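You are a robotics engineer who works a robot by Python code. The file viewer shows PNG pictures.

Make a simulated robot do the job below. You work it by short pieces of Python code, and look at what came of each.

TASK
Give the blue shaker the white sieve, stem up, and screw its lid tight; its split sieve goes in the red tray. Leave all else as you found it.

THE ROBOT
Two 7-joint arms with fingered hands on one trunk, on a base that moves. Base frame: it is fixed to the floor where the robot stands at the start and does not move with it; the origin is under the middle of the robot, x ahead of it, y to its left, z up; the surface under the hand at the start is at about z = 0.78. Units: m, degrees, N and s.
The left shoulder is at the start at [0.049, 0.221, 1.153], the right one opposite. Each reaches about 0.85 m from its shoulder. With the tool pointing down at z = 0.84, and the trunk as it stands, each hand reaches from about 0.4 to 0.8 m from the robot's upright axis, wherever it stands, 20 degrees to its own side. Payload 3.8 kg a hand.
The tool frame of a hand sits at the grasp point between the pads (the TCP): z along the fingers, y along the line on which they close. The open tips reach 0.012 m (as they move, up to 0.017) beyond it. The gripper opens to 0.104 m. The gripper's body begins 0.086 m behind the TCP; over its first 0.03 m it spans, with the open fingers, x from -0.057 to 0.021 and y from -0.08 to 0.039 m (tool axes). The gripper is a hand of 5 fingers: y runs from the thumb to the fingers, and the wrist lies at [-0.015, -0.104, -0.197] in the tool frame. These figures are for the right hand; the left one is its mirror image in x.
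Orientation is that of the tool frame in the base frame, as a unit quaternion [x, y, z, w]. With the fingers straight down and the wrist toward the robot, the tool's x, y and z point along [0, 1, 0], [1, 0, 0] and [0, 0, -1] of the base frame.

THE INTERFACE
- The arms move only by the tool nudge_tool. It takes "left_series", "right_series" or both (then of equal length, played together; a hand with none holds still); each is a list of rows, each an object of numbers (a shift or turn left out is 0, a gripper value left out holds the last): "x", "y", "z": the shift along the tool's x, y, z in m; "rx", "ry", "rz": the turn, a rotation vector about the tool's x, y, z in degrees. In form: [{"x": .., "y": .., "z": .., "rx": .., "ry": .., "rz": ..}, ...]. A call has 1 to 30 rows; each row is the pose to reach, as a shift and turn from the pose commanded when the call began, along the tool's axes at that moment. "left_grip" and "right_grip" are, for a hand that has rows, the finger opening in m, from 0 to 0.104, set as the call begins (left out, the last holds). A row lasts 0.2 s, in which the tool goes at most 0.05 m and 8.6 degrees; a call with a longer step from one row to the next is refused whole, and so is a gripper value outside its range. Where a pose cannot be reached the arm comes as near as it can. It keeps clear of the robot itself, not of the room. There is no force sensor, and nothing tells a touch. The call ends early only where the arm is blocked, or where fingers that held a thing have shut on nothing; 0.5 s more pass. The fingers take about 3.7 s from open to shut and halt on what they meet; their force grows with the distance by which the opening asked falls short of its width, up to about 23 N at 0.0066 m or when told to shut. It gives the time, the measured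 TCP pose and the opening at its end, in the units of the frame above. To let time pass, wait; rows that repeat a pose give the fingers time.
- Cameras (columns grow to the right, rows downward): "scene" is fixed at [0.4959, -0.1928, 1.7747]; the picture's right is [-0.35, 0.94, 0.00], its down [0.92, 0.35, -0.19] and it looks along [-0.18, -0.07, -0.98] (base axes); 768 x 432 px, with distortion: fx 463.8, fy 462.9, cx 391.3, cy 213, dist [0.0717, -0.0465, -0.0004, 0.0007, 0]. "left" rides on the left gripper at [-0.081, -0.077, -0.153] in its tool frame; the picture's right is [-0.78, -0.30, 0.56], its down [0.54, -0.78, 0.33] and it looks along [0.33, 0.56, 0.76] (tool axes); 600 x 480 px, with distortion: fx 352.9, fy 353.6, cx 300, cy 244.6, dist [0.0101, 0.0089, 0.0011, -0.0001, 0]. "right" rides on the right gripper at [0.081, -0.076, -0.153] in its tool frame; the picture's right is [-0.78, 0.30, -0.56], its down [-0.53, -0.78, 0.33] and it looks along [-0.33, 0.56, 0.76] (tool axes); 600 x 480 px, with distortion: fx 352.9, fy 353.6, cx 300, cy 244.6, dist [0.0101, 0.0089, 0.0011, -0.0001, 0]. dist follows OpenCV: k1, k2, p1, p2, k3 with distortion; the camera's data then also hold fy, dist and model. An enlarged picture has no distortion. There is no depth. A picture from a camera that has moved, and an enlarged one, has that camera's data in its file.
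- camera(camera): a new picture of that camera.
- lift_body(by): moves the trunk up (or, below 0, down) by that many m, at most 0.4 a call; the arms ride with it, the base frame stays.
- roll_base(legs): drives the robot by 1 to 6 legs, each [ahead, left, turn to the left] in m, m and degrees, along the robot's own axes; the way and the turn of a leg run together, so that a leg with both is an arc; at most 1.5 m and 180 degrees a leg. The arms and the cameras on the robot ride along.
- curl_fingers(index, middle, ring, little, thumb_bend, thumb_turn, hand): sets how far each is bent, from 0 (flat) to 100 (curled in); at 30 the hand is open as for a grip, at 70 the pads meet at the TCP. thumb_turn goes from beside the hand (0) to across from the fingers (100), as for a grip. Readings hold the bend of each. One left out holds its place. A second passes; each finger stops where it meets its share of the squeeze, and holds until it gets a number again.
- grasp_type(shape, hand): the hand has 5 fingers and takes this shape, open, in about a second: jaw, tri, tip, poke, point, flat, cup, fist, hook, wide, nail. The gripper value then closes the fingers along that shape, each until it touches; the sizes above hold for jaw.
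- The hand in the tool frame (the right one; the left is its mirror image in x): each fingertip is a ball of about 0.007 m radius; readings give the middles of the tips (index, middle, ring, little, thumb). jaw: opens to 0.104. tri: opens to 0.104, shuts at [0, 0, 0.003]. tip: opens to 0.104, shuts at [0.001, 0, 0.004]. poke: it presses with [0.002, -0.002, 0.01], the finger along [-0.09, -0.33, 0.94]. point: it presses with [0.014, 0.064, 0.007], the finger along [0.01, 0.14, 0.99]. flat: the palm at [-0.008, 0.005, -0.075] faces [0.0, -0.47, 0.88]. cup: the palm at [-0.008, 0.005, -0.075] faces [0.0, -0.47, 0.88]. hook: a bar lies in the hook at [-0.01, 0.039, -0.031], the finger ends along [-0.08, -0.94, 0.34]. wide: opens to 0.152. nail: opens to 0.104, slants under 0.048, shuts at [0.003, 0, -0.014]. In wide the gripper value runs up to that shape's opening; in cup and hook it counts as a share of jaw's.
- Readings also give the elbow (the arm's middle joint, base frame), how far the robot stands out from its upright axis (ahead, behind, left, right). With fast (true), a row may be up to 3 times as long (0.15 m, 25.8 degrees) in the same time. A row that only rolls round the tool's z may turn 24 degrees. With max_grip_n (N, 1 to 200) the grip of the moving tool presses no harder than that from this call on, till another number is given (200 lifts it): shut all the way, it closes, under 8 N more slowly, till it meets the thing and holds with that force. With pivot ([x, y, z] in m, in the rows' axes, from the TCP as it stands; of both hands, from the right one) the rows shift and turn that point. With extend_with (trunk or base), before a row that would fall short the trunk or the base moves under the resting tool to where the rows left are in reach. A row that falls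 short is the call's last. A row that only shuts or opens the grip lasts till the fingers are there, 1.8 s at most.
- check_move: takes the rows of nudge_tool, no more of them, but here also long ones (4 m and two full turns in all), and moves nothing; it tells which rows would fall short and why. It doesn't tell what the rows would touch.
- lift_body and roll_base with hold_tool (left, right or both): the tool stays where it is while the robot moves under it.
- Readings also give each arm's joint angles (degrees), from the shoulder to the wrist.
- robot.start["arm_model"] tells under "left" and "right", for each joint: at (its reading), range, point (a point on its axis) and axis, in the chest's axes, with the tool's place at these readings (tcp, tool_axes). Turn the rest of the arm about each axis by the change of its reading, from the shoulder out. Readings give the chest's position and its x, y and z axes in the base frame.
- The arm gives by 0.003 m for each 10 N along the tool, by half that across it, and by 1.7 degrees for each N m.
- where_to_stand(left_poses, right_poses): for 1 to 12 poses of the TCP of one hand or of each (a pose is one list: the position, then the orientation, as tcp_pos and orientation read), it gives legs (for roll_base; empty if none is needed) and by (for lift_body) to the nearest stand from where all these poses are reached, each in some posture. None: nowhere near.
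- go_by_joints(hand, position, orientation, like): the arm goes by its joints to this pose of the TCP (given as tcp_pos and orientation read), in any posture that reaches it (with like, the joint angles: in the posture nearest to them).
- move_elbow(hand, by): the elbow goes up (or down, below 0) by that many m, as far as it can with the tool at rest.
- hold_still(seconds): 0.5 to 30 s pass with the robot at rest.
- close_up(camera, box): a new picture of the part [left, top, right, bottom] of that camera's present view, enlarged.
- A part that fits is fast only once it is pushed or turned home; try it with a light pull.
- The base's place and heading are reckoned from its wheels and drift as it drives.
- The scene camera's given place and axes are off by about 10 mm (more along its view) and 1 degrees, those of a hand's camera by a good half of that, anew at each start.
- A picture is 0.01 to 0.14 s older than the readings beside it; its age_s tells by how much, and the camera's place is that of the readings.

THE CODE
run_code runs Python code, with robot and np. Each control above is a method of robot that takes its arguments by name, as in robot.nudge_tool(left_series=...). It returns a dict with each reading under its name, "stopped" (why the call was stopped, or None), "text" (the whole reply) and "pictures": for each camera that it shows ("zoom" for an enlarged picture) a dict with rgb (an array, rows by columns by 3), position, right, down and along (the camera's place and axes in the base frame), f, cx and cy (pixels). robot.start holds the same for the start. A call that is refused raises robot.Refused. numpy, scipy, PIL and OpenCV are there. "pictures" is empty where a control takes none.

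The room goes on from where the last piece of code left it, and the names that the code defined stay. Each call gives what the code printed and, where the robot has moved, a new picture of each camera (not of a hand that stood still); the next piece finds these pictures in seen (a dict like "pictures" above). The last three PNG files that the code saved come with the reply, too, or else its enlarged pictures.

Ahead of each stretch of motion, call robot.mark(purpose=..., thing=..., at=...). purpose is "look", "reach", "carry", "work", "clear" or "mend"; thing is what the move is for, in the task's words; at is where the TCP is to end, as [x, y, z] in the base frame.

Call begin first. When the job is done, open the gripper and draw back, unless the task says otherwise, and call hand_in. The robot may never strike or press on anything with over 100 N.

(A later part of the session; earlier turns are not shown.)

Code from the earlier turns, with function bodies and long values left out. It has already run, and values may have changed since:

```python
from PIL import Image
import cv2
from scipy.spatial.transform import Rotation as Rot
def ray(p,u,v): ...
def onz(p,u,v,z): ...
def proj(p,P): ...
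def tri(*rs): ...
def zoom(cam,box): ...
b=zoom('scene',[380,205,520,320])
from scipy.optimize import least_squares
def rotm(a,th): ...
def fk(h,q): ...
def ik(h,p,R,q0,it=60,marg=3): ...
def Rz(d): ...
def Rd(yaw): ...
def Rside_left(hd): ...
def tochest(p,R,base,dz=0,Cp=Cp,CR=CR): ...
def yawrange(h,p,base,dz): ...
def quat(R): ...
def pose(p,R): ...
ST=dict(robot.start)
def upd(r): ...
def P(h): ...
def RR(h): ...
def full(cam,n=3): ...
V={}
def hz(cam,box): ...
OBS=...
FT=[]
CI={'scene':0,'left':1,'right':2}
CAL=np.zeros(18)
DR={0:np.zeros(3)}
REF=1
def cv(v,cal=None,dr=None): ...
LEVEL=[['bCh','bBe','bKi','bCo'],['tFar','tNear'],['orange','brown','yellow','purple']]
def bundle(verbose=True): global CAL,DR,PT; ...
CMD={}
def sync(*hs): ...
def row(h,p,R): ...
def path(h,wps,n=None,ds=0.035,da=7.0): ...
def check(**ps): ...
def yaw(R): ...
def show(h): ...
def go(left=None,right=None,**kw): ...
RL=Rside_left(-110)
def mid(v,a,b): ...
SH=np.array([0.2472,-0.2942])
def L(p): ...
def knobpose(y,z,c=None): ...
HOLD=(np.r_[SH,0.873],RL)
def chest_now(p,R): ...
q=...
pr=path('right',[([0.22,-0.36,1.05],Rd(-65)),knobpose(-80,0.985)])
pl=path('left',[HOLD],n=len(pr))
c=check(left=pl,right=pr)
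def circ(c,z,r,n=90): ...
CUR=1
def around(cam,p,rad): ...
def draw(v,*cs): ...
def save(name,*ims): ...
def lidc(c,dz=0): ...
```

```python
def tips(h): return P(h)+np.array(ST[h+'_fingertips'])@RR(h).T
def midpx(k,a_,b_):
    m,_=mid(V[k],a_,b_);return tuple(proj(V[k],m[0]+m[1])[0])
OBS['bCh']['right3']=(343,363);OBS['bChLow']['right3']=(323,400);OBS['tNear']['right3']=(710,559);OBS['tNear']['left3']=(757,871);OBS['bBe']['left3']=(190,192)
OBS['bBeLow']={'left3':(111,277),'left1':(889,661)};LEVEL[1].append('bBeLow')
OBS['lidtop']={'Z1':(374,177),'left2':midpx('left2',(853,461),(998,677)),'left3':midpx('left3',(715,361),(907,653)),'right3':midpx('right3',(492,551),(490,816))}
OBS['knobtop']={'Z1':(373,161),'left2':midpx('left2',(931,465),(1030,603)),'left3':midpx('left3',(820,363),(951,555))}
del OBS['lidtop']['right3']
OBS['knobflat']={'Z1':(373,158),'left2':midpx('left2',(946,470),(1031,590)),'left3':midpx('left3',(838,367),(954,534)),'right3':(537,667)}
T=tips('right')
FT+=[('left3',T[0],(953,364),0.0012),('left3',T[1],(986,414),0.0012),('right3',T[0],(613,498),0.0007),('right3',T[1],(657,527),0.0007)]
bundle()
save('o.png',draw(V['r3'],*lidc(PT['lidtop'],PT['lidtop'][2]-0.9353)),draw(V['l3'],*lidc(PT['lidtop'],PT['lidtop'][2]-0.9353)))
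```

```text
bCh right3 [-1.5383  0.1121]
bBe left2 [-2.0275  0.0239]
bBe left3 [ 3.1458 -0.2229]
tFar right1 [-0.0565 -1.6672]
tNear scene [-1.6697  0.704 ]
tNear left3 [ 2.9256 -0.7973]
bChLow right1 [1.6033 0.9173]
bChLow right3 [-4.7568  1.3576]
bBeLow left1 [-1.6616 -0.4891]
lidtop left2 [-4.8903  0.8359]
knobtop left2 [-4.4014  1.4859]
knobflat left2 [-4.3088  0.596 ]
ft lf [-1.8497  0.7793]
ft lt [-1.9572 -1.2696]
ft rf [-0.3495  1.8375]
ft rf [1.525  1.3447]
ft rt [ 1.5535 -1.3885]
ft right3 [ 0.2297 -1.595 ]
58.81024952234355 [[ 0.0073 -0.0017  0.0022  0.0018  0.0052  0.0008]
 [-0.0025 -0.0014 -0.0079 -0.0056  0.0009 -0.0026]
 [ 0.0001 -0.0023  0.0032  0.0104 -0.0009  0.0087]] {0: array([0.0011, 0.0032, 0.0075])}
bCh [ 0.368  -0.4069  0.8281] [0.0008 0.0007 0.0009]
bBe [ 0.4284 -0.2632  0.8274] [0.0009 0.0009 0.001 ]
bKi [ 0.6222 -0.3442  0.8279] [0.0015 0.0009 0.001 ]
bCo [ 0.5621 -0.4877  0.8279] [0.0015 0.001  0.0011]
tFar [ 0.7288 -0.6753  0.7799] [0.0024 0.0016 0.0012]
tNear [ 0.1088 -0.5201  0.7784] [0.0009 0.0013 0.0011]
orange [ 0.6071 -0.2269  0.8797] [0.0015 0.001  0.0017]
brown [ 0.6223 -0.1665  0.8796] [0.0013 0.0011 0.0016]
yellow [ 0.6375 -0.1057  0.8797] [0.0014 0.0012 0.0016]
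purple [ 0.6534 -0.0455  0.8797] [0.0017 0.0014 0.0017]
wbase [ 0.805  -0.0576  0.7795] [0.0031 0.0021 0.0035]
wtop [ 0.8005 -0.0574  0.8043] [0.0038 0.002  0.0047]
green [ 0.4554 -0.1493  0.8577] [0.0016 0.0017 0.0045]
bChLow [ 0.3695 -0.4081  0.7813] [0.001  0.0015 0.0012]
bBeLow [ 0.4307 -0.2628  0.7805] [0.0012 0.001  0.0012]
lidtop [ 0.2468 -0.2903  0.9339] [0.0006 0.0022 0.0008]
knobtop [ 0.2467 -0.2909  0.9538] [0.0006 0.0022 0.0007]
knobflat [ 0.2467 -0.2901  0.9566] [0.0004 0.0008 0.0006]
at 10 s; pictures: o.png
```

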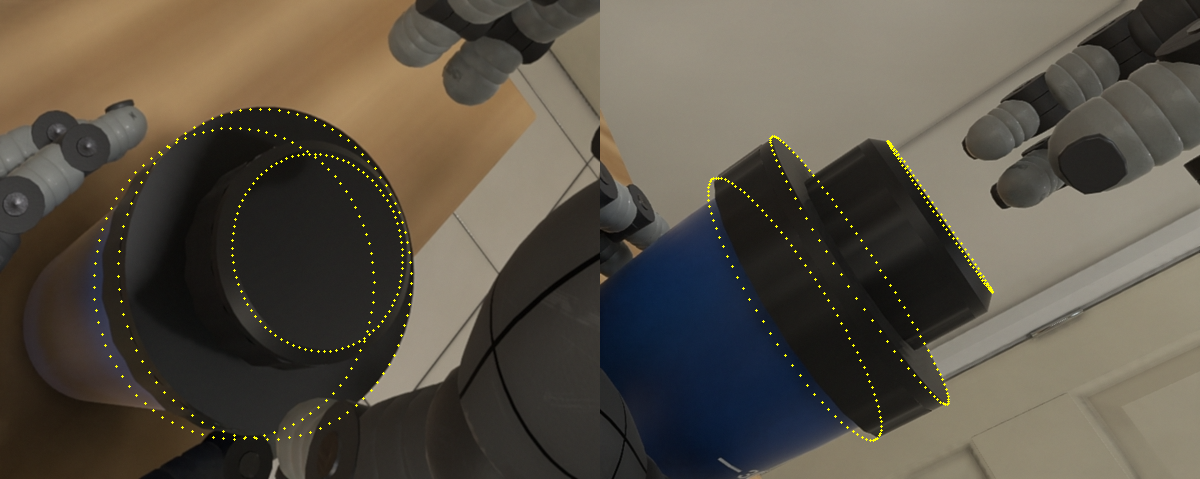

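```python
PP={}
def pk(v): return (v['cam'],)+tuple(np.round(v['tp'],4))
def cv(v,cal=None,dr=None,pp=None):
    cal=CAL if cal is None else cal;dr=DR if dr is None else dr;pp=PP if pp is None else pp
    c=cal[6*CI[v['cam']]:][:6];A=np.array([v['right'],v['down'],v['along']]).T
    p=np.array(v['position'])+A@c[:3];A=A@Rot.from_rotvec(c[3:]).as_matrix()
    if v['cam']!='scene':
        if 'tp' in v and pk(v) in pp:
            e=pp[pk(v)];E=Rot.from_rotvec(e[3:]).as_matrix();p=v['tp']+E@(p-v['tp'])+e[:3];A=E@A
        if v.get('st',REF) in dr:
            d=dr[v['st']];B=Rz(np.degrees(d[2]));p=B@p+[d[0],d[1],0];A=B@A
    return dict(v,position=p,right=A[:,0],down=A[:,1],along=A[:,2])
def bundle(verbose=True):
    global CAL,DR,PT,PP
    names=list(OBS);sts=list(DR)
    used={k for n in names for k in OBS[n]}|{f[0] for f in FT}
    pks=sorted({pk(V[k]) for k in used if V[k]['cam']!='scene'})
    x0=np.r_[CAL,np.ravel([DR[s] for s in sts]),np.ravel([PP.get(k,np.zeros(6)) for k in pks]),np.ravel([tri(*[ray(cv(V[k]),*uv) for k,uv in OBS[n].items()])[0] for n in names])]
    o1=18+3*len(sts);o=o1+6*len(pks)
    def un(x): return x[:18],dict(zip(sts,x[18:o1].reshape(-1,3))),dict(zip(pks,x[o1:o].reshape(-1,6))),dict(zip(names,x[o:].reshape(-1,3)))
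    def f(x,rep=False):
        cal,dr,pp,pts=un(x)
        W={k:cv(V[k],cal,dr,pp) for k in used}
        r=[cal/np.array([.007,.007,.012,.012,.012,.012]+[.004,.004,.006,.007,.007,.007]*2)]+[dr[s]/[.003,.003,.006] for s in sts]+[pp[k]/([.0008]*3+[.004]*3) for k in pks]
        for n in names:
            for k,uv in OBS[n].items():
                e=(proj(W[k],pts[n])[0]-uv)/W[k]['f']/0.002;r.append(e)
                if rep and np.abs(e).max()>1.5: print(n,k,e)
        for k,p,uv,s in FT:
            w=cv(V[k],cal,{},{}) if np.linalg.norm(p-V[k]['tp'])<0.08 else cv(V[k],cal,{},pp)
            e=(proj(w,p)[0]-uv)/w['f']*np.linalg.norm(p-w['position'])/s;r.append(e)
            if rep and np.abs(e).max()>1.5: print('ft',k,e)
        for g in LEVEL:
            z=np.array([pts[n][2] for n in g]);r.append((z-z.mean())/0.0007)
        return np.concatenate(r)
    s=least_squares(f,x0,loss='soft_l1',x_scale=0.01,max_nfev=25);x=s.x
    CAL,DR,PP,PT=un(x)
    f(x,True)
    sd=np.sqrt(np.diag(np.linalg.inv(s.jac.T@s.jac)))[o:].reshape(-1,3)
    print(s.cost,CAL.reshape(3,6),DR)
    if verbose:
        for k in PP: print(k[0],np.array(k[1:]),PP[k])
        for n,d in zip(names,sd): print(n,PT[n],d)
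bundle()
SH=(PT['lidtop'][:2]+PT['knobflat'][:2])/2;print(SH)
assert np.linalg.norm(SH-[0.247,-0.291])<0.003
ZK=PT['lidtop'][2]+0.015
robot.mark(purpose='reach',thing='blue shaker and its lid',at=[*L(SH),float(ZK)])
HOLD=(np.r_[SH,0.873]+0.001*RL[:,2],RL)
r=go(left=path('left',[HOLD],n=1)*5,right=path('right',[knobpose(-80,ZK)],n=5),left_grip=0.0)
V['r4']=around('right',[*SH,0.945],0.06);V['l4']=around('left',[*SH,0.945],0.06)
ZL=PT['lidtop'][2]
def lidc(c,dz=0): return circ(c,ZL+dz,0.0400),circ(c,ZL+0.0228+dz,0.0222),circ(c,ZL-0.0188+dz,0.0400)
save('o.png',draw(V['r4'],*lidc(SH)),draw(V['l4'],*lidc(SH)))
```

```text
bCh left2 [-0.3432  1.8978]
tNear scene [-1.5733  0.5192]
bChLow right3 [-2.9768  0.2269]
ft rf [-0.662   2.2762]
ft rf [1.1133 1.8519]
31.07284972060694 [[ 0.0095 -0.0019  0.0046  0.0021  0.0006  0.0027]
 [-0.0054 -0.0005 -0.0062 -0.002   0.0098 -0.0048]
 [-0.0002 -0.0031  0.0032  0.008   0.0016  0.0066]] {0: array([0.0007, 0.0019, 0.0072])}
left [ 0.2471 -0.2952  0.8715] [-0.0009 -0.0005  0.002  -0.0014  0.002   0.    ]
left [ 0.277  -0.2132  0.8619] [-0.      0.0002 -0.0009  0.0001  0.0014 -0.0005]
left [ 0.4017 -0.2395  1.1281] [ 0.      0.      0.0003  0.001  -0.0005 -0.0018]
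left [ 0.5369 -0.0115  1.128 ] [-0.0001 -0.0002 -0.0001 -0.0016  0.0012 -0.0003]
right [ 0.1226 -0.5962  1.1106] [-0.     -0.     -0.     -0.0016 -0.0018 -0.0027]
right [ 0.2467 -0.2934  0.9866] [ 0.0004  0.0001  0.0004  0.0004 -0.0005  0.0036]
right [ 0.3929 -0.4402  1.1114] [ 0.0002  0.0003 -0.0002  0.0014 -0.0007 -0.    ]
bCh [ 0.3682 -0.4087  0.8268] [0.001  0.0011 0.0013]
bBe [ 0.4286 -0.265   0.8262] [0.0011 0.0011 0.0011]
bKi [ 0.6227 -0.3462  0.8265] [0.0019 0.0014 0.0014]
bCo [ 0.5624 -0.4903  0.8267] [0.0018 0.0016 0.0014]
tFar [ 0.7279 -0.679   0.7802] [0.0031 0.0025 0.0015]
tNear [ 0.1089 -0.5216  0.7797] [0.0012 0.0017 0.0014]
orange [ 0.6062 -0.2292  0.8805] [0.0022 0.0014 0.0027]
brown [ 0.6213 -0.1693  0.8806] [0.0021 0.0016 0.0027]
yellow [ 0.6366 -0.1087  0.8806] [0.0023 0.0018 0.0027]
purple [ 0.6525 -0.0488  0.8806] [0.0025 0.0021 0.0028]
wbase [ 0.8014 -0.0626  0.7823] [0.005  0.003  0.0054]
wtop [ 0.8001 -0.0619  0.8031] [0.0055 0.0029 0.0062]
green [ 0.4552 -0.1516  0.8596] [0.0019 0.0019 0.0051]
bChLow [ 0.3695 -0.4099  0.7808] [0.0012 0.0014 0.0014]
bBeLow [ 0.43   -0.2653  0.7809] [0.0014 0.0013 0.0015]
lidtop [ 0.2468 -0.2919  0.934 ] [0.0006 0.0022 0.0008]
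knobtop [ 0.2468 -0.2927  0.9539] [0.0006 0.0022 0.0007]
knobflat [ 0.2468 -0.2907  0.9566] [0.0006 0.001  0.0007]
[ 0.2468 -0.2913]
t 11.0 stopped None chest [-0.0908, -0.0531, 1.1588] []
left pos [ 0.2479 -0.293   0.872 ] err mm [ 1.4 -0.8 -1. ] rot err [-0.22 -0.25 -0.1 ] yaw -20.1 w 0.0645 
  q [2.7, 16.9, -36.6, 107.5, 88.9, -14.5, 11.8] elbow [0.0433, 0.2048, 0.8672] 
  bend [46.0, 46.0, 48.0, 49.0, 44.0, 99.0] tips [[-0.0059, 0.0379, 0.0038], [0.0111, 0.039, 0.0039], [0.0269, 0.0369, 0.0004], [0.0425, 0.0367, -0.0116], [-0.0002, -0.0415, 0.0031]]
right pos [ 0.2464 -0.2895  0.9485] err mm [-0.9  1.7 -0.5] rot err [-0.2  -0.36  0.21] yaw -79.8 w 0.0731 
  q [117.0, 30.1, -108.6, 122.8, 80.5, -105.9, 148.7] elbow [0.0726, -0.4741, 1.2343] 
  bend [41.0, 42.0, 95.0, 96.0, 42.0, 99.0] tips [[0.0085, 0.0435, 0.0035], [-0.0077, 0.0433, 0.0038], [-0.0255, -0.0066, -0.0542], [-0.0373, -0.0078, -0.0616], [0.0, -0.0452, 0.0031]]
at 11 s; pictures: scene, right, left, o.png
```

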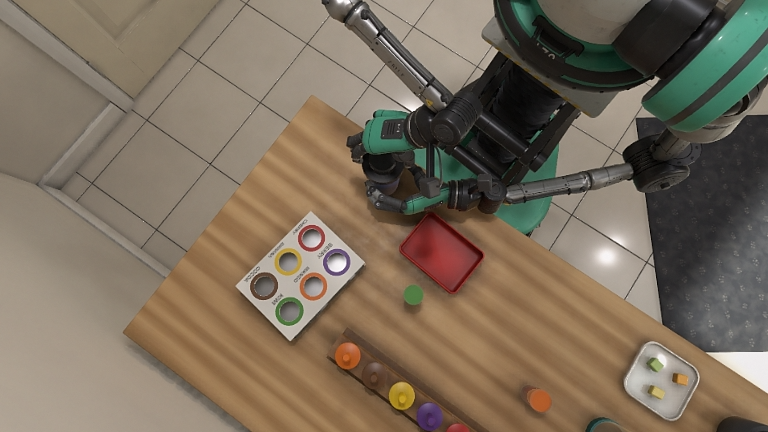

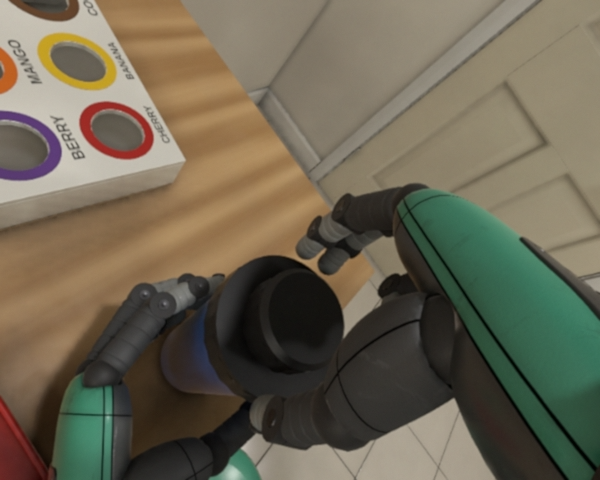

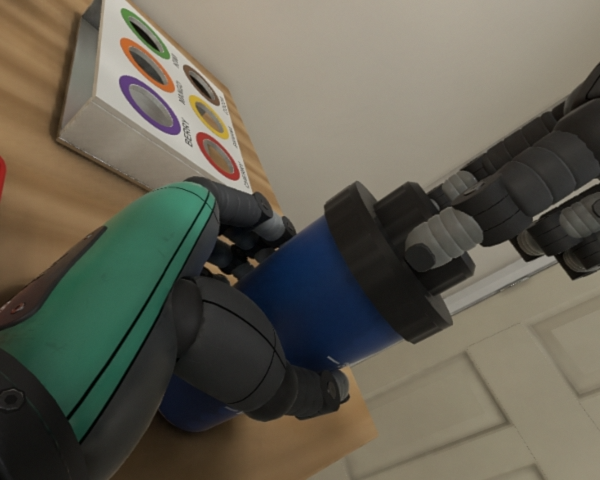

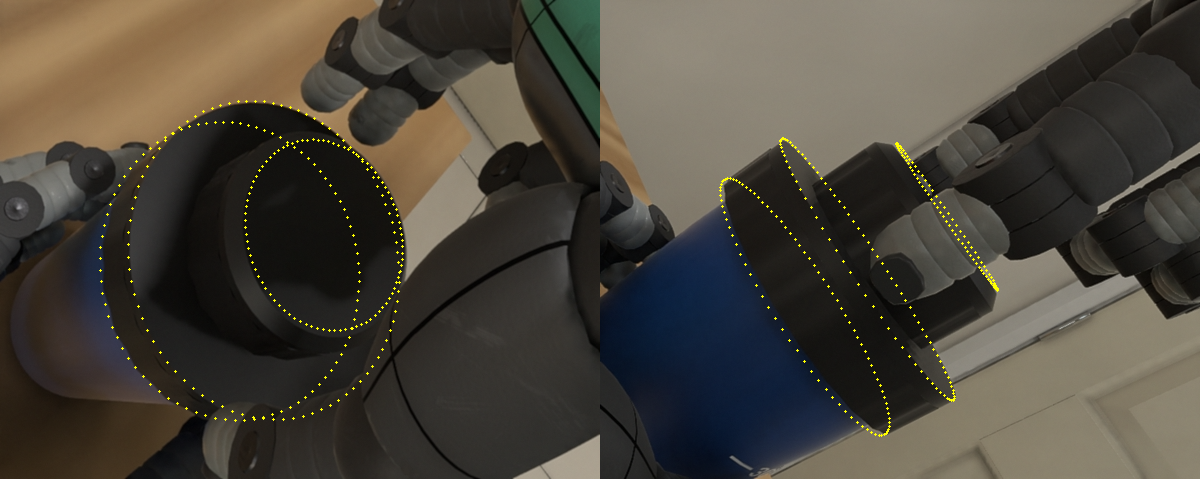

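```python
robot.mark(purpose='work',thing='lid of the blue shaker',at=[*L(SH),float(ZK)])
r=go(right=[CMD['right']],right_grip=0.0)
print(tips('right'))
def turn(y0,y1,z0,z1,step=12):
    n=int(np.ceil(abs(y1-y0)/step));p=CMD['right'][0]
    return [(np.r_[p[:2],z0+(z1-z0)*t],Rd(y0+(y1-y0)*t)) for t in np.linspace(0,1,n+1)[1:]]
if 0.044<ST['right_width']<0.056:
    r=go(right=turn(-80,-20,ZK,ZK,10))
V['r5']=around('right',[*SH,0.945],0.06);V['l5']=around('left',[*SH,0.945],0.06)
save('o.png',draw(V['r5'],*lidc(SH)),draw(V['l5'],*lidc(SH)))
```

```text
t 13.1 stopped None chest [-0.0908, -0.0532, 1.1588] []
right pos [ 0.2461 -0.2896  0.9482] err mm [-1.2  1.6 -0.8] rot err [-0.22 -0.13  0.55] yaw -79.4 w 0.0407 
  q [117.0, 30.2, -108.6, 122.8, 80.5, -105.9, 148.6] elbow [0.0726, -0.4741, 1.2343] 
  bend [52.0, 53.0, 99.0, 100.0, 57.0, 100.0] tips [[0.0088, 0.0301, 0.0046], [-0.009, 0.0292, 0.0043], [-0.0244, -0.0072, -0.0609], [-0.0357, -0.0074, -0.0655], [-0.0008, -0.0289, 0.0035]]
[[ 0.2603 -0.3176  0.9437]
 [ 0.2426 -0.32    0.944 ]
 [ 0.2207 -0.2868  1.009 ]
 [ 0.2095 -0.2886  1.0136]
 [ 0.24   -0.2613  0.9446]]
at 13 s; pictures: scene, right, left, o.png
```

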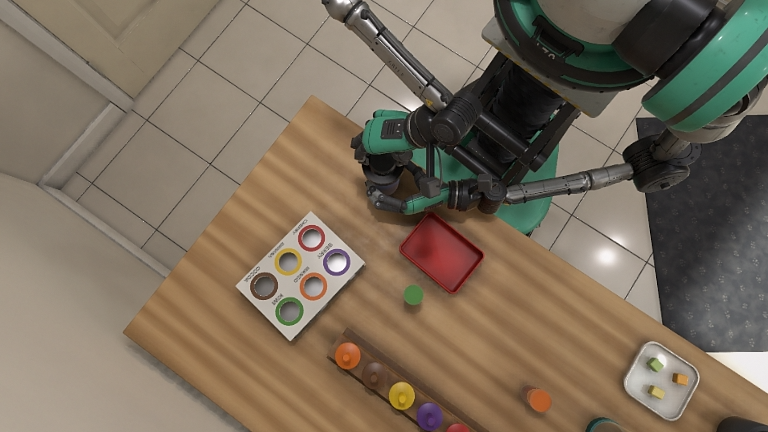

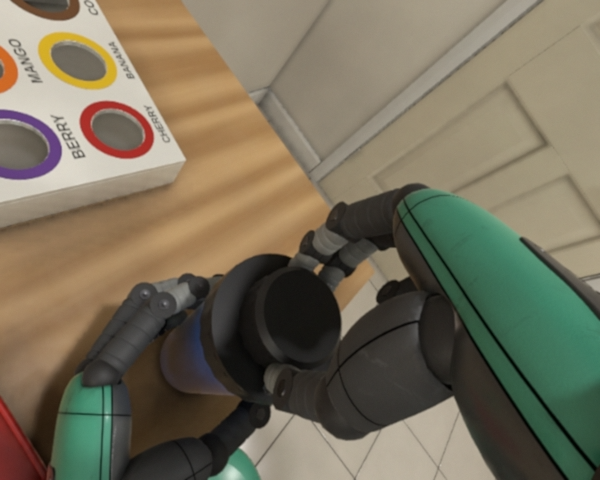

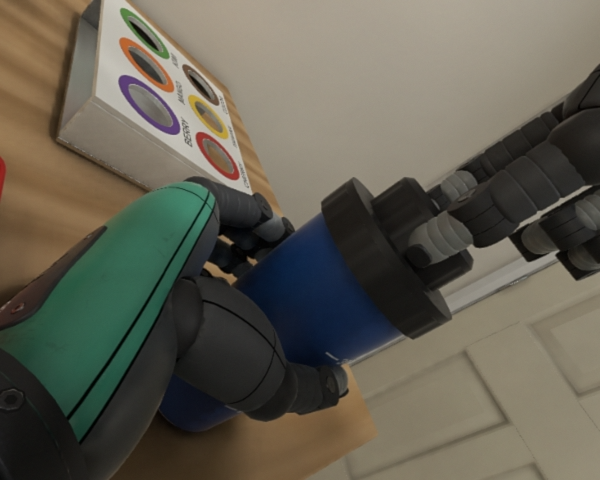

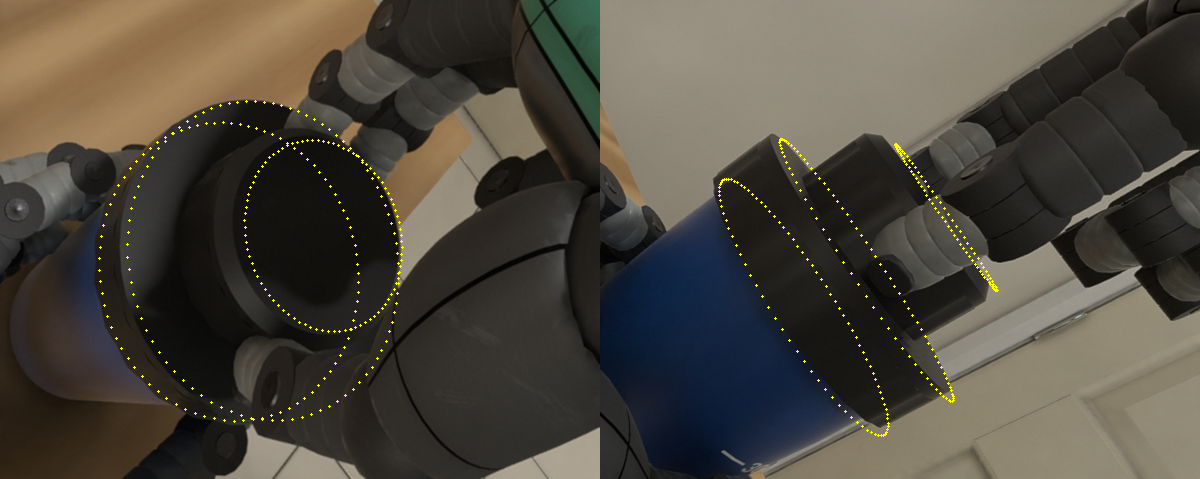

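```python
def br(im,g=0.5): return (255*(im/255.)**g).astype(np.uint8)
def up(im,s=2): return cv2.resize(im,None,fx=s,fy=s,interpolation=cv2.INTER_CUBIC)
def st(im,k=3.): return np.clip(cv2.GaussianBlur(im,(0,0),0.7).astype(float)*k,0,255).astype(np.uint8)
save('o.png',st(V['r4']['rgb']),st(V['r5']['rgb']))
save('p.png',st(V['l4']['rgb'],2),st(V['l5']['rgb'],2))
show('left')
```

```text
left pos [ 0.2478 -0.2929  0.8721] err mm [ 1.3 -0.7 -0.9] rot err [-0.22 -0.25 -0.1 ] yaw -20.1 w 0.0593 
  q [2.7, 16.9, -36.5, 107.5, 89.2, -14.7, 11.5] elbow [0.0428, 0.2087, 0.8656] 
  bend [46.0, 47.0, 48.0, 51.0, 48.0, 99.0] tips [[-0.0059, 0.0379, 0.0038], [0.0112, 0.037, 0.0041], [0.0269, 0.0369, 0.0004], [0.0426, 0.0343, -0.0118], [-0.0007, -0.0386, 0.0034]]
at 13 s; pictures: o.png, p.png
```

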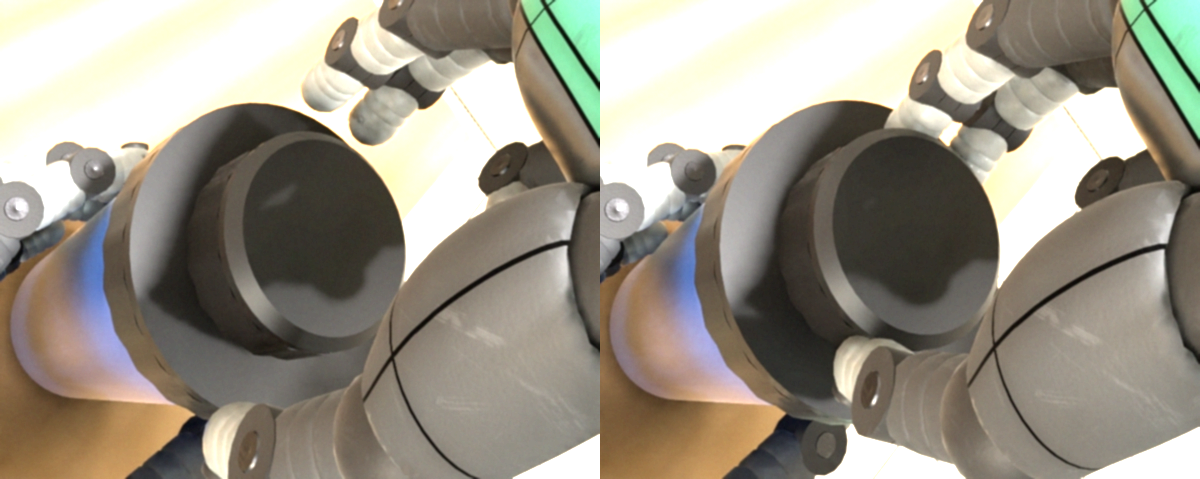

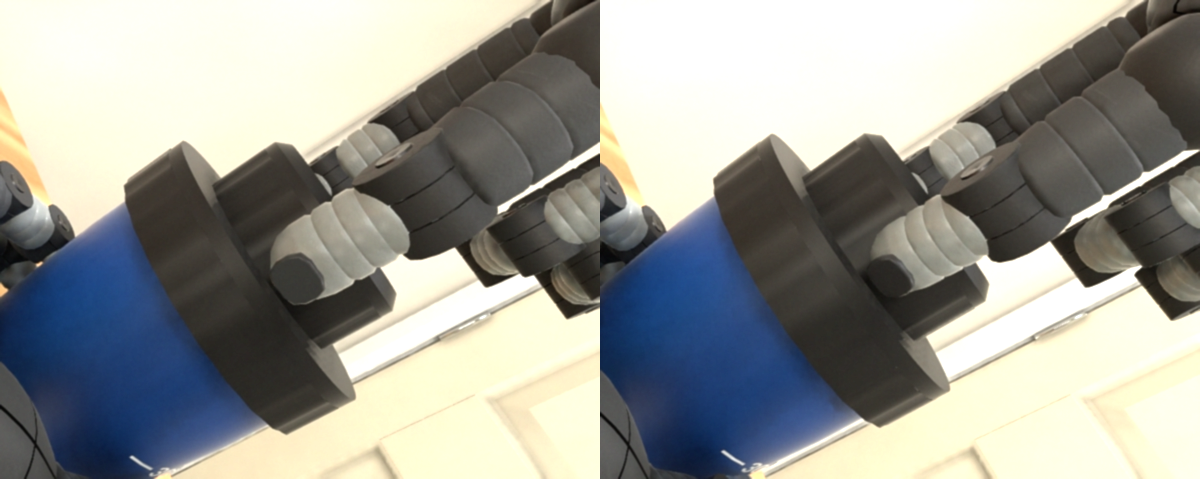

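```python
def fitcirc(v,uvs,z,r=None):
    Q=np.array([onz(v,*uv,z)[:2] for uv in uvs])
    s=least_squares(lambda x:np.linalg.norm(Q-x[:2],axis=1)-(x[2] if r is None else r),np.r_[Q.mean(0),0.03])
    return s.x,np.abs(s.fun).max()
c4=fitcirc(cv(V['r4']),[(244,215),(312,139),(403,250),(340,337),(275,305),(266,160),(375,180)],ZL+0.0228)
c5=fitcirc(cv(V['r5']),[(234,215),(300,136),(397,250),(330,335),(263,302),(256,157),(368,178)],ZL+0.0228)
print(c4,c5)
print(tri(ray(cv(V['l5']),*midpx('l5',(172,134),(349,391))),(np.r_[c5[0][:2],0],np.array([0,0,1.]))))
KO=RR('right').T@(np.r_[c5[0][:2],P('right')[2]]-P('right'));KO[2]=0;print(KO)
KC=(CMD['right'][0]+CMD['right'][1]@KO)[:2];print(KC)
def turn(y0,y1,z0,z1,step=12,c1=None):
    n=int(np.ceil(abs(y1-y0)/step));c0=(CMD['right'][0]+CMD['right'][1]@KO)[:2];c1=c0 if c1 is None else np.array(c1)
    return [knobpose(y0+(y1-y0)*t,z0+(z1-z0)*t,c0+(c1-c0)*t) for t in np.linspace(0,1,n+1)[1:]]
if np.linalg.norm(KO)<0.006:
    r=go(right=turn(-80,10,ZK,ZK+0.0005,10,c1=(KC+SH)/2))
    show('left')
def look(n,dz=0):
    V['r%d'%n]=around('right',[*SH,0.945],0.06);V['l%d'%n]=around('left',[*SH,0.93],0.07)
    save('o.png',br(draw(V['r%d'%n],*lidc(SH,dz)),.7),br(draw(V['l%d'%n],*lidc(SH,dz)),.7))
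look(6)
```

```text
(array([ 0.2467, -0.2904,  0.0224]), np.float64(0.000951355935239092)) (array([ 0.2487, -0.2896,  0.0226]), np.float64(0.0010795517595401545))
(array([ 0.2488, -0.2896,  0.9331]), [np.float64(0.00011188367388469005), np.float64(0.00011188367388474377)])
[0.0026 0.0005 0.    ]
[ 0.25   -0.2913]
t 15.4 stopped None chest [-0.0909, -0.0524, 1.1592] []
right pos [ 0.2484 -0.295   0.9502] err mm [ 0.  -1.1  0.7] rot err [ 0.09 -0.07  0.14] yaw 10.1 w 0.0389 
  q [125.1, 63.9, -119.2, 137.7, 65.5, -52.5, 53.2] elbow [-0.0785, -0.5569, 1.2092] 
  bend [53.0, 53.0, 100.0, 100.0, 58.0, 100.0] tips [[0.0087, 0.0296, 0.0034], [-0.0093, 0.0281, 0.0045], [-0.0252, -0.0043, -0.0659], [-0.037, -0.0048, -0.0714], [-0.0021, -0.0287, 0.0035]]
left pos [ 0.2474 -0.2933  0.8719] err mm [ 0.9 -1.1 -1.1] rot err [-0.33 -0.23  0.01] yaw -20.0 w 0.0592 
  q [2.5, 16.8, -36.6, 107.5, 89.1, -14.5, 11.4] elbow [0.0405, 0.2046, 0.8696] 
  bend [46.0, 47.0, 48.0, 51.0, 48.0, 100.0] tips [[-0.0059, 0.0379, 0.0038], [0.0112, 0.037, 0.0041], [0.0269, 0.0369, 0.0004], [0.042, 0.0337, -0.0119], [0.0001, -0.0396, 0.0029]]
at 15 s; pictures: scene, right, o.png
```

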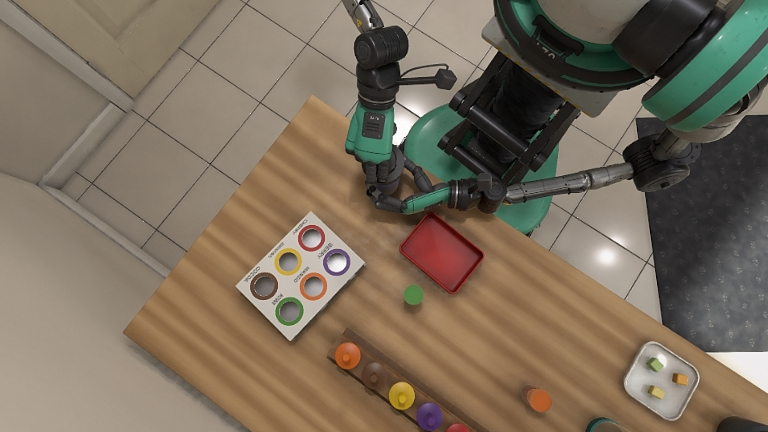

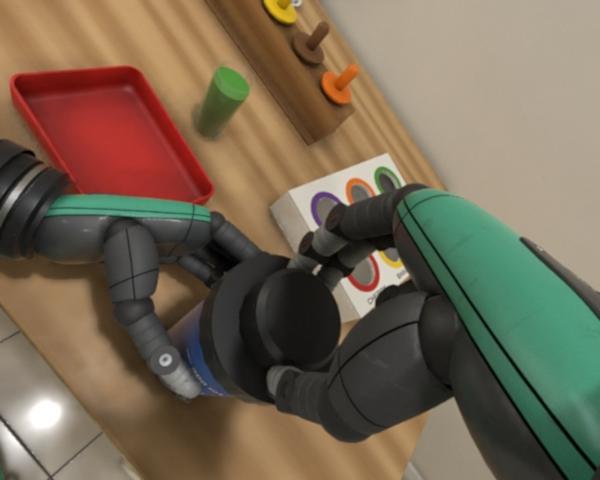

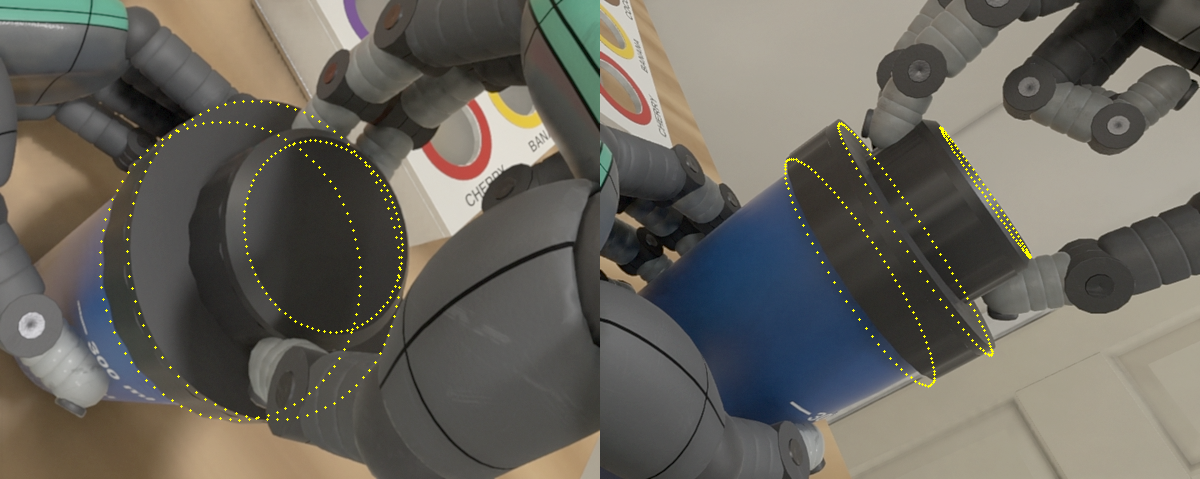

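```python
V['right6']=dict(full('right',2),st=1)
r=go(right=turn(10,150,ZK+0.0005,ZK+0.0025,14))
show('left')
look(7)
save('p.png',st(V['r6']['rgb']),st(V['r7']['rgb']))
save('q.png',st(V['l6']['rgb'],2),st(V['l7']['rgb'],2))
```

```text
t 17.9 stopped None chest [-0.0909, -0.0519, 1.1594] []
right pos [ 0.2492 -0.2901  0.9514] err mm [-0.9 -0.8 -0.1] rot err [ 0.41 -0.03  0.  ] yaw 150.0 w 0.0389 
  q [106.9, 34.8, -102.8, 91.0, 131.3, -98.1, -114.6] elbow [0.0667, -0.4935, 1.1852] 
  bend [53.0, 54.0, 100.0, 100.0, 55.0, 100.0] tips [[0.0087, 0.0296, 0.0034], [-0.0082, 0.0272, 0.0043], [-0.0252, -0.0043, -0.0659], [-0.037, -0.0048, -0.0714], [0.0018, -0.0302, 0.0026]]
left pos [ 0.2474 -0.2931  0.872 ] err mm [ 0.9 -0.9 -1. ] rot err [-0.13 -0.38  0.03] yaw -20.0 w 0.059 
  q [2.5, 16.8, -36.6, 107.4, 89.2, -14.4, 11.1] elbow [0.0405, 0.2046, 0.8696] 
  bend [47.0, 47.0, 48.0, 51.0, 48.0, 100.0] tips [[-0.0058, 0.0374, 0.0046], [0.0112, 0.037, 0.0041], [0.0269, 0.0369, 0.0004], [0.042, 0.0337, -0.0119], [0.0008, -0.0398, 0.0029]]
at 18 s; pictures: scene, right, o.png, p.png, q.png
```

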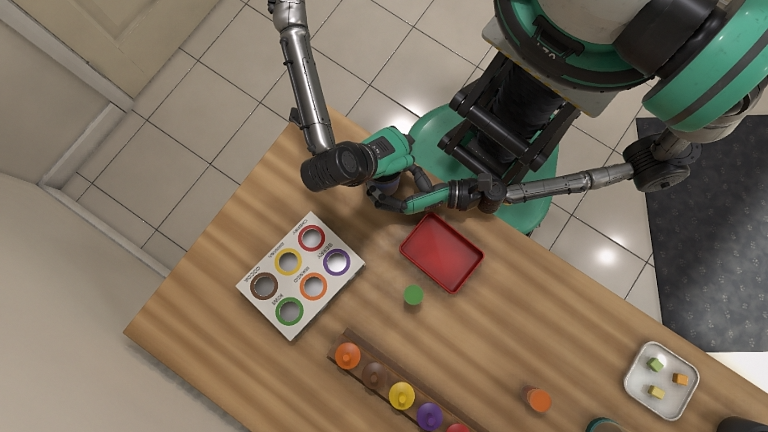

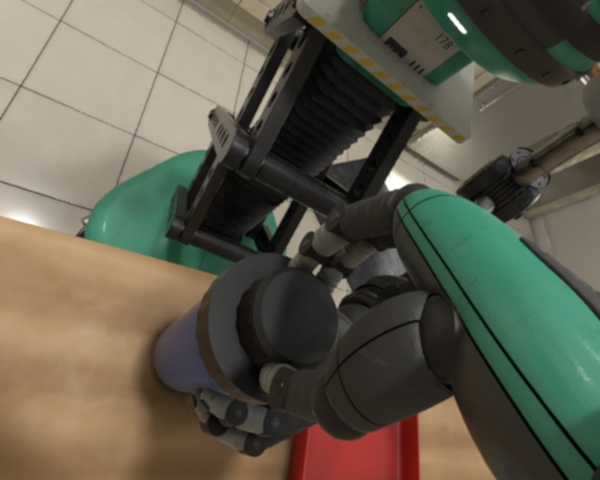

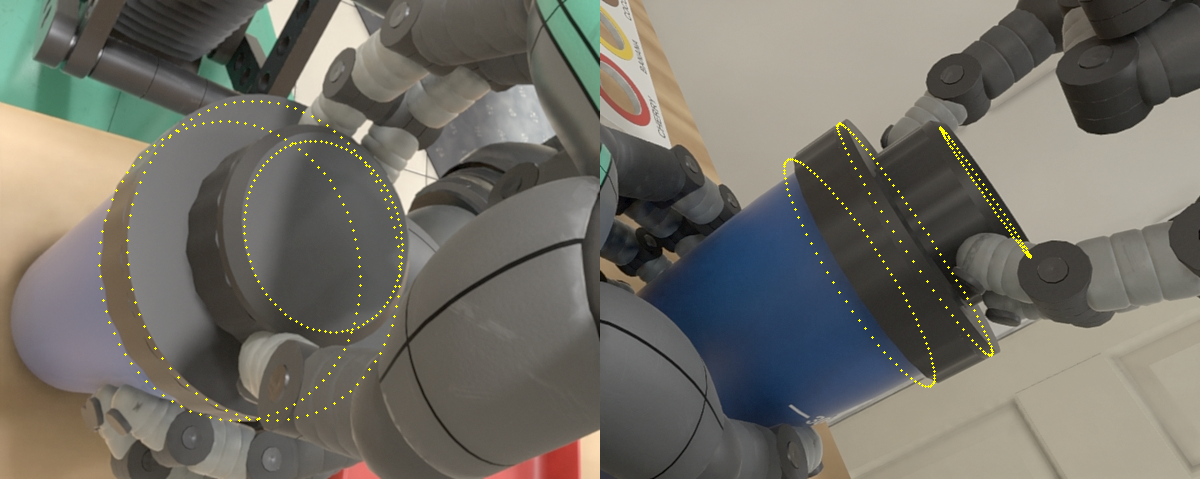

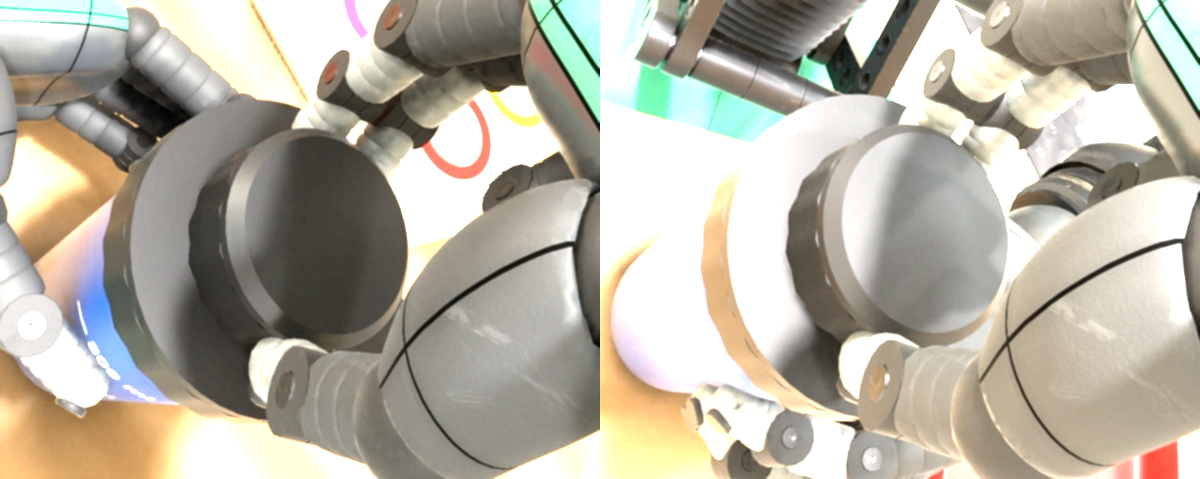

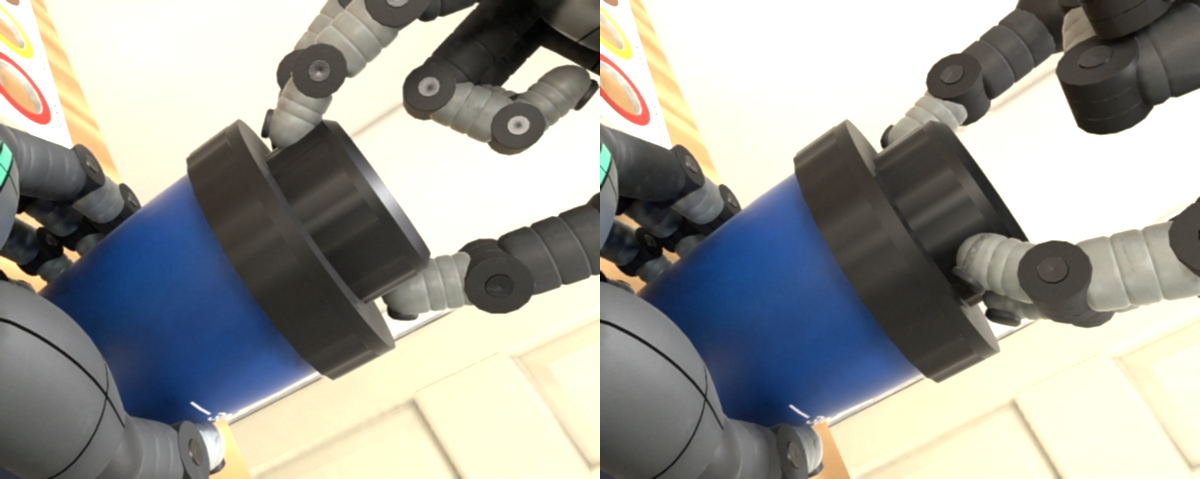

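```python
c6=fitcirc(cv(V['r6']),[(245,215),(311,136),(405,250),(340,333),(274,302),(266,157),(378,178)],ZL+0.0238)
c7=fitcirc(cv(V['r7']),[(243,212),(309,133),(404,246),(338,331),(272,298),(264,154),(376,174)],ZL+0.0255)
print(c6,c7)
for n,c in((6,c6),(7,c7)):
    v=V['r%d'%n];print(v['tR'].T@(np.r_[c[0][:2],v['tp'][2]]-v['tp']))
robot.mark(purpose='work',thing='lid of the blue shaker',at=[*L(SH),float(ZK)+0.003])
r=go(right=[CMD['right']],right_grip=0.070)
KC=np.array([0.2478,-0.2912]);KO=np.array([0.0005,0.0,0])
r=go(right=turn(150,-50,ZK+0.003,ZK+0.003,20,c1=KC))
look(8,0.003)
```

```text
(array([ 0.2465, -0.2909,  0.0224]), np.float64(0.0009353014527596799)) (array([ 0.2464, -0.2933,  0.0223]), np.float64(0.0009686896649197217))
[ 0.0043 -0.0011  0.    ]
[ 0.0042  0.0009 -0.    ]
t 19.4 stopped None chest [-0.091, -0.0521, 1.1593] []
right pos [ 0.249  -0.2898  0.9528] err mm [-1.1 -0.5  1.3] rot err [ 0.35  0.07 -0.16] yaw 149.8 w 0.0733 
  q [107.0, 34.8, -102.8, 91.0, 131.3, -98.1, -114.4] elbow [0.0651, -0.4945, 1.1876] 
  bend [43.0, 43.0, 95.0, 97.0, 41.0, 99.0] tips [[0.009, 0.0416, 0.0044], [-0.0077, 0.042, 0.0043], [-0.0256, -0.0069, -0.0564], [-0.0373, -0.008, -0.063], [-0.0003, -0.0434, 0.0025]]
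t 22.1 stopped None chest [-0.0909, -0.0538, 1.1584] []
right pos [ 0.2466 -0.2898  0.9524] err mm [-0.8  1.7  0.4] rot err [ 0.19 -0.18 -0.12] yaw -50.1 w 0.0734 
  q [120.7, 40.0, -111.4, 133.7, 66.9, -93.4, 123.4] elbow [0.0289, -0.5074, 1.238] 
  bend [43.0, 43.0, 95.0, 96.0, 41.0, 99.0] tips [[0.009, 0.0416, 0.0044], [-0.0077, 0.042, 0.0043], [-0.0257, -0.0071, -0.0543], [-0.0373, -0.0079, -0.0619], [-0.0003, -0.0434, 0.0025]]
at 22 s; pictures: scene, right, o.png
```

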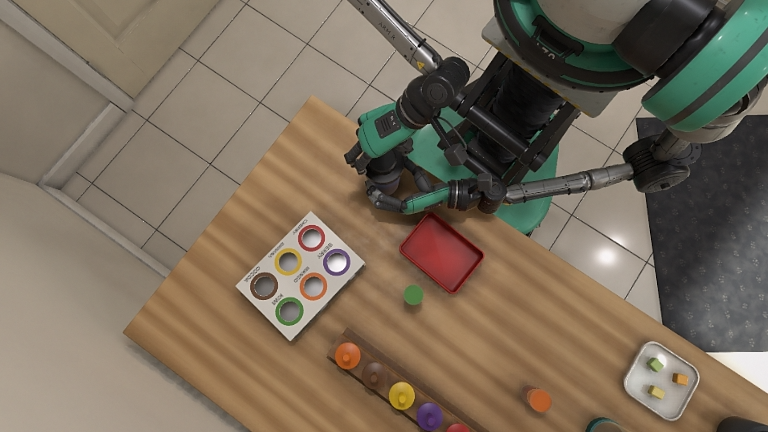

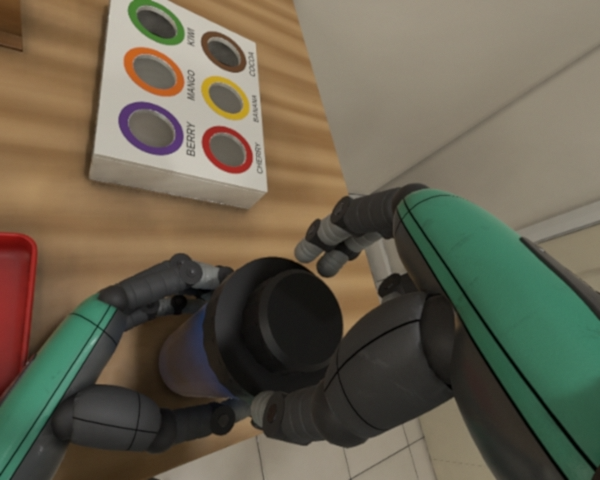

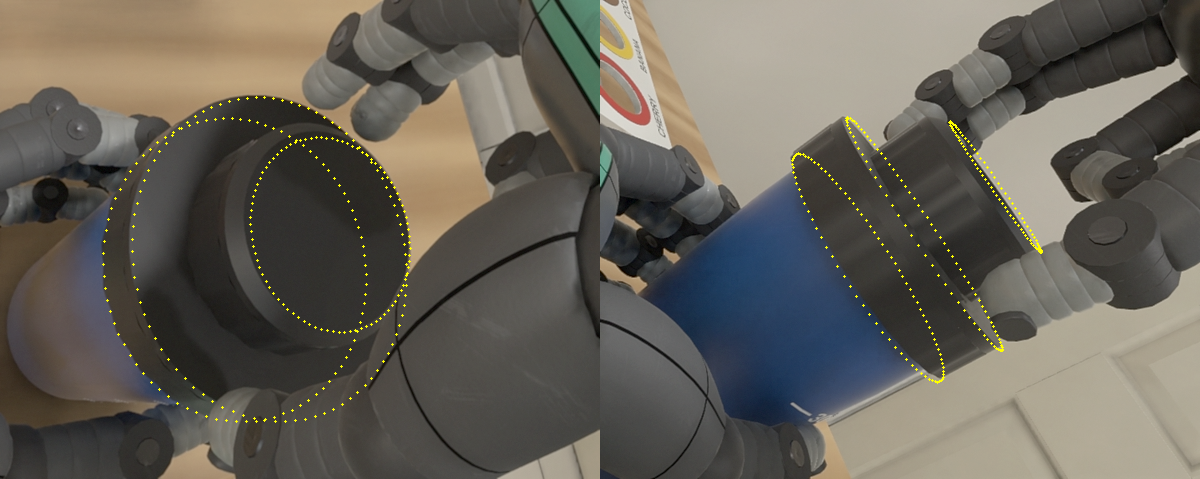

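```python
r=go(right=[CMD['right']],right_grip=0.0)
KO=np.array([0.002,0.0,0])
r=go(right=turn(-50,150,ZK+0.003,ZK+0.0055,15,c1=[0.2475,-0.2912]))
look(9,0.005)
r=go(right=path('right',[(CMD['right'][0]+[0,0,0.006],CMD['right'][1])],n=2))
show('left')
look(10,0.011)
save('q.png',st(V['l9']['rgb'],2),st(V['l10']['rgb'],2))
```

```text
t 24.4 stopped None chest [-0.0907, -0.0533, 1.1585] []
right pos [ 0.2466 -0.2895  0.9522] err mm [-0.8  2.   0.2] rot err [ 0.08 -0.22  0.13] yaw -49.9 w 0.0399 
  q [120.7, 40.0, -111.4, 133.6, 66.9, -93.5, 123.2] elbow [0.0289, -0.5074, 1.238] 
  bend [53.0, 54.0, 98.0, 100.0, 55.0, 100.0] tips [[0.0093, 0.0289, 0.0039], [-0.0087, 0.0277, 0.0035], [-0.0254, -0.0075, -0.0602], [-0.0357, -0.0074, -0.0659], [0.001, -0.0297, 0.0029]]
t 27.7 stopped None chest [-0.0899, -0.052, 1.1574] []
right pos [ 0.2481 -0.2887  0.9543] err mm [-0.4  0.8 -0.2] rot err [0.26 0.02 0.16] yaw 150.2 w 0.0395 
  q [106.4, 34.9, -101.5, 91.2, 130.9, -99.0, -114.1] elbow [0.0609, -0.4938, 1.1848] 
  bend [54.0, 55.0, 100.0, 100.0, 55.0, 100.0] tips [[0.0096, 0.0279, 0.0038], [-0.009, 0.0268, 0.0036], [-0.0247, -0.0037, -0.0653], [-0.037, -0.0064, -0.0702], [0.001, -0.0297, 0.0029]]
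t 28.4 stopped None chest [-0.0902, -0.0524, 1.1575] []
right pos [ 0.2487 -0.2893  0.9577] err mm [ 0.2  0.2 -2.8] rot err [0.1  0.06 0.  ] yaw 150.0 w 0.039 
  q [106.7, 35.0, -101.2, 91.2, 131.1, -99.3, -113.5] elbow [0.063, -0.4944, 1.1885] 
  bend [54.0, 55.0, 100.0, 100.0, 55.0, 100.0] tips [[0.0096, 0.0279, 0.0038], [-0.009, 0.0268, 0.0036], [-0.0247, -0.0037, -0.0653], [-0.037, -0.0064, -0.0702], [0.001, -0.0297, 0.0029]]
left pos [ 0.2476 -0.2944  0.8745] err mm [ 1.1 -2.2  1.5] rot err [-0.46 -0.33  0.14] yaw -19.9 w 0.0586 
  q [2.8, 17.1, -36.8, 107.9, 89.1, -14.1, 11.6] elbow [0.0413, 0.2093, 0.867] 
  bend [47.0, 47.0, 48.0, 51.0, 48.0, 99.0] tips [[-0.006, 0.0369, 0.0034], [0.0112, 0.037, 0.0041], [0.0275, 0.0363, -0.0001], [0.0421, 0.0351, -0.0128], [-0.0004, -0.0404, 0.0027]]
at 28 s; pictures: scene, right, o.png, q.png
```

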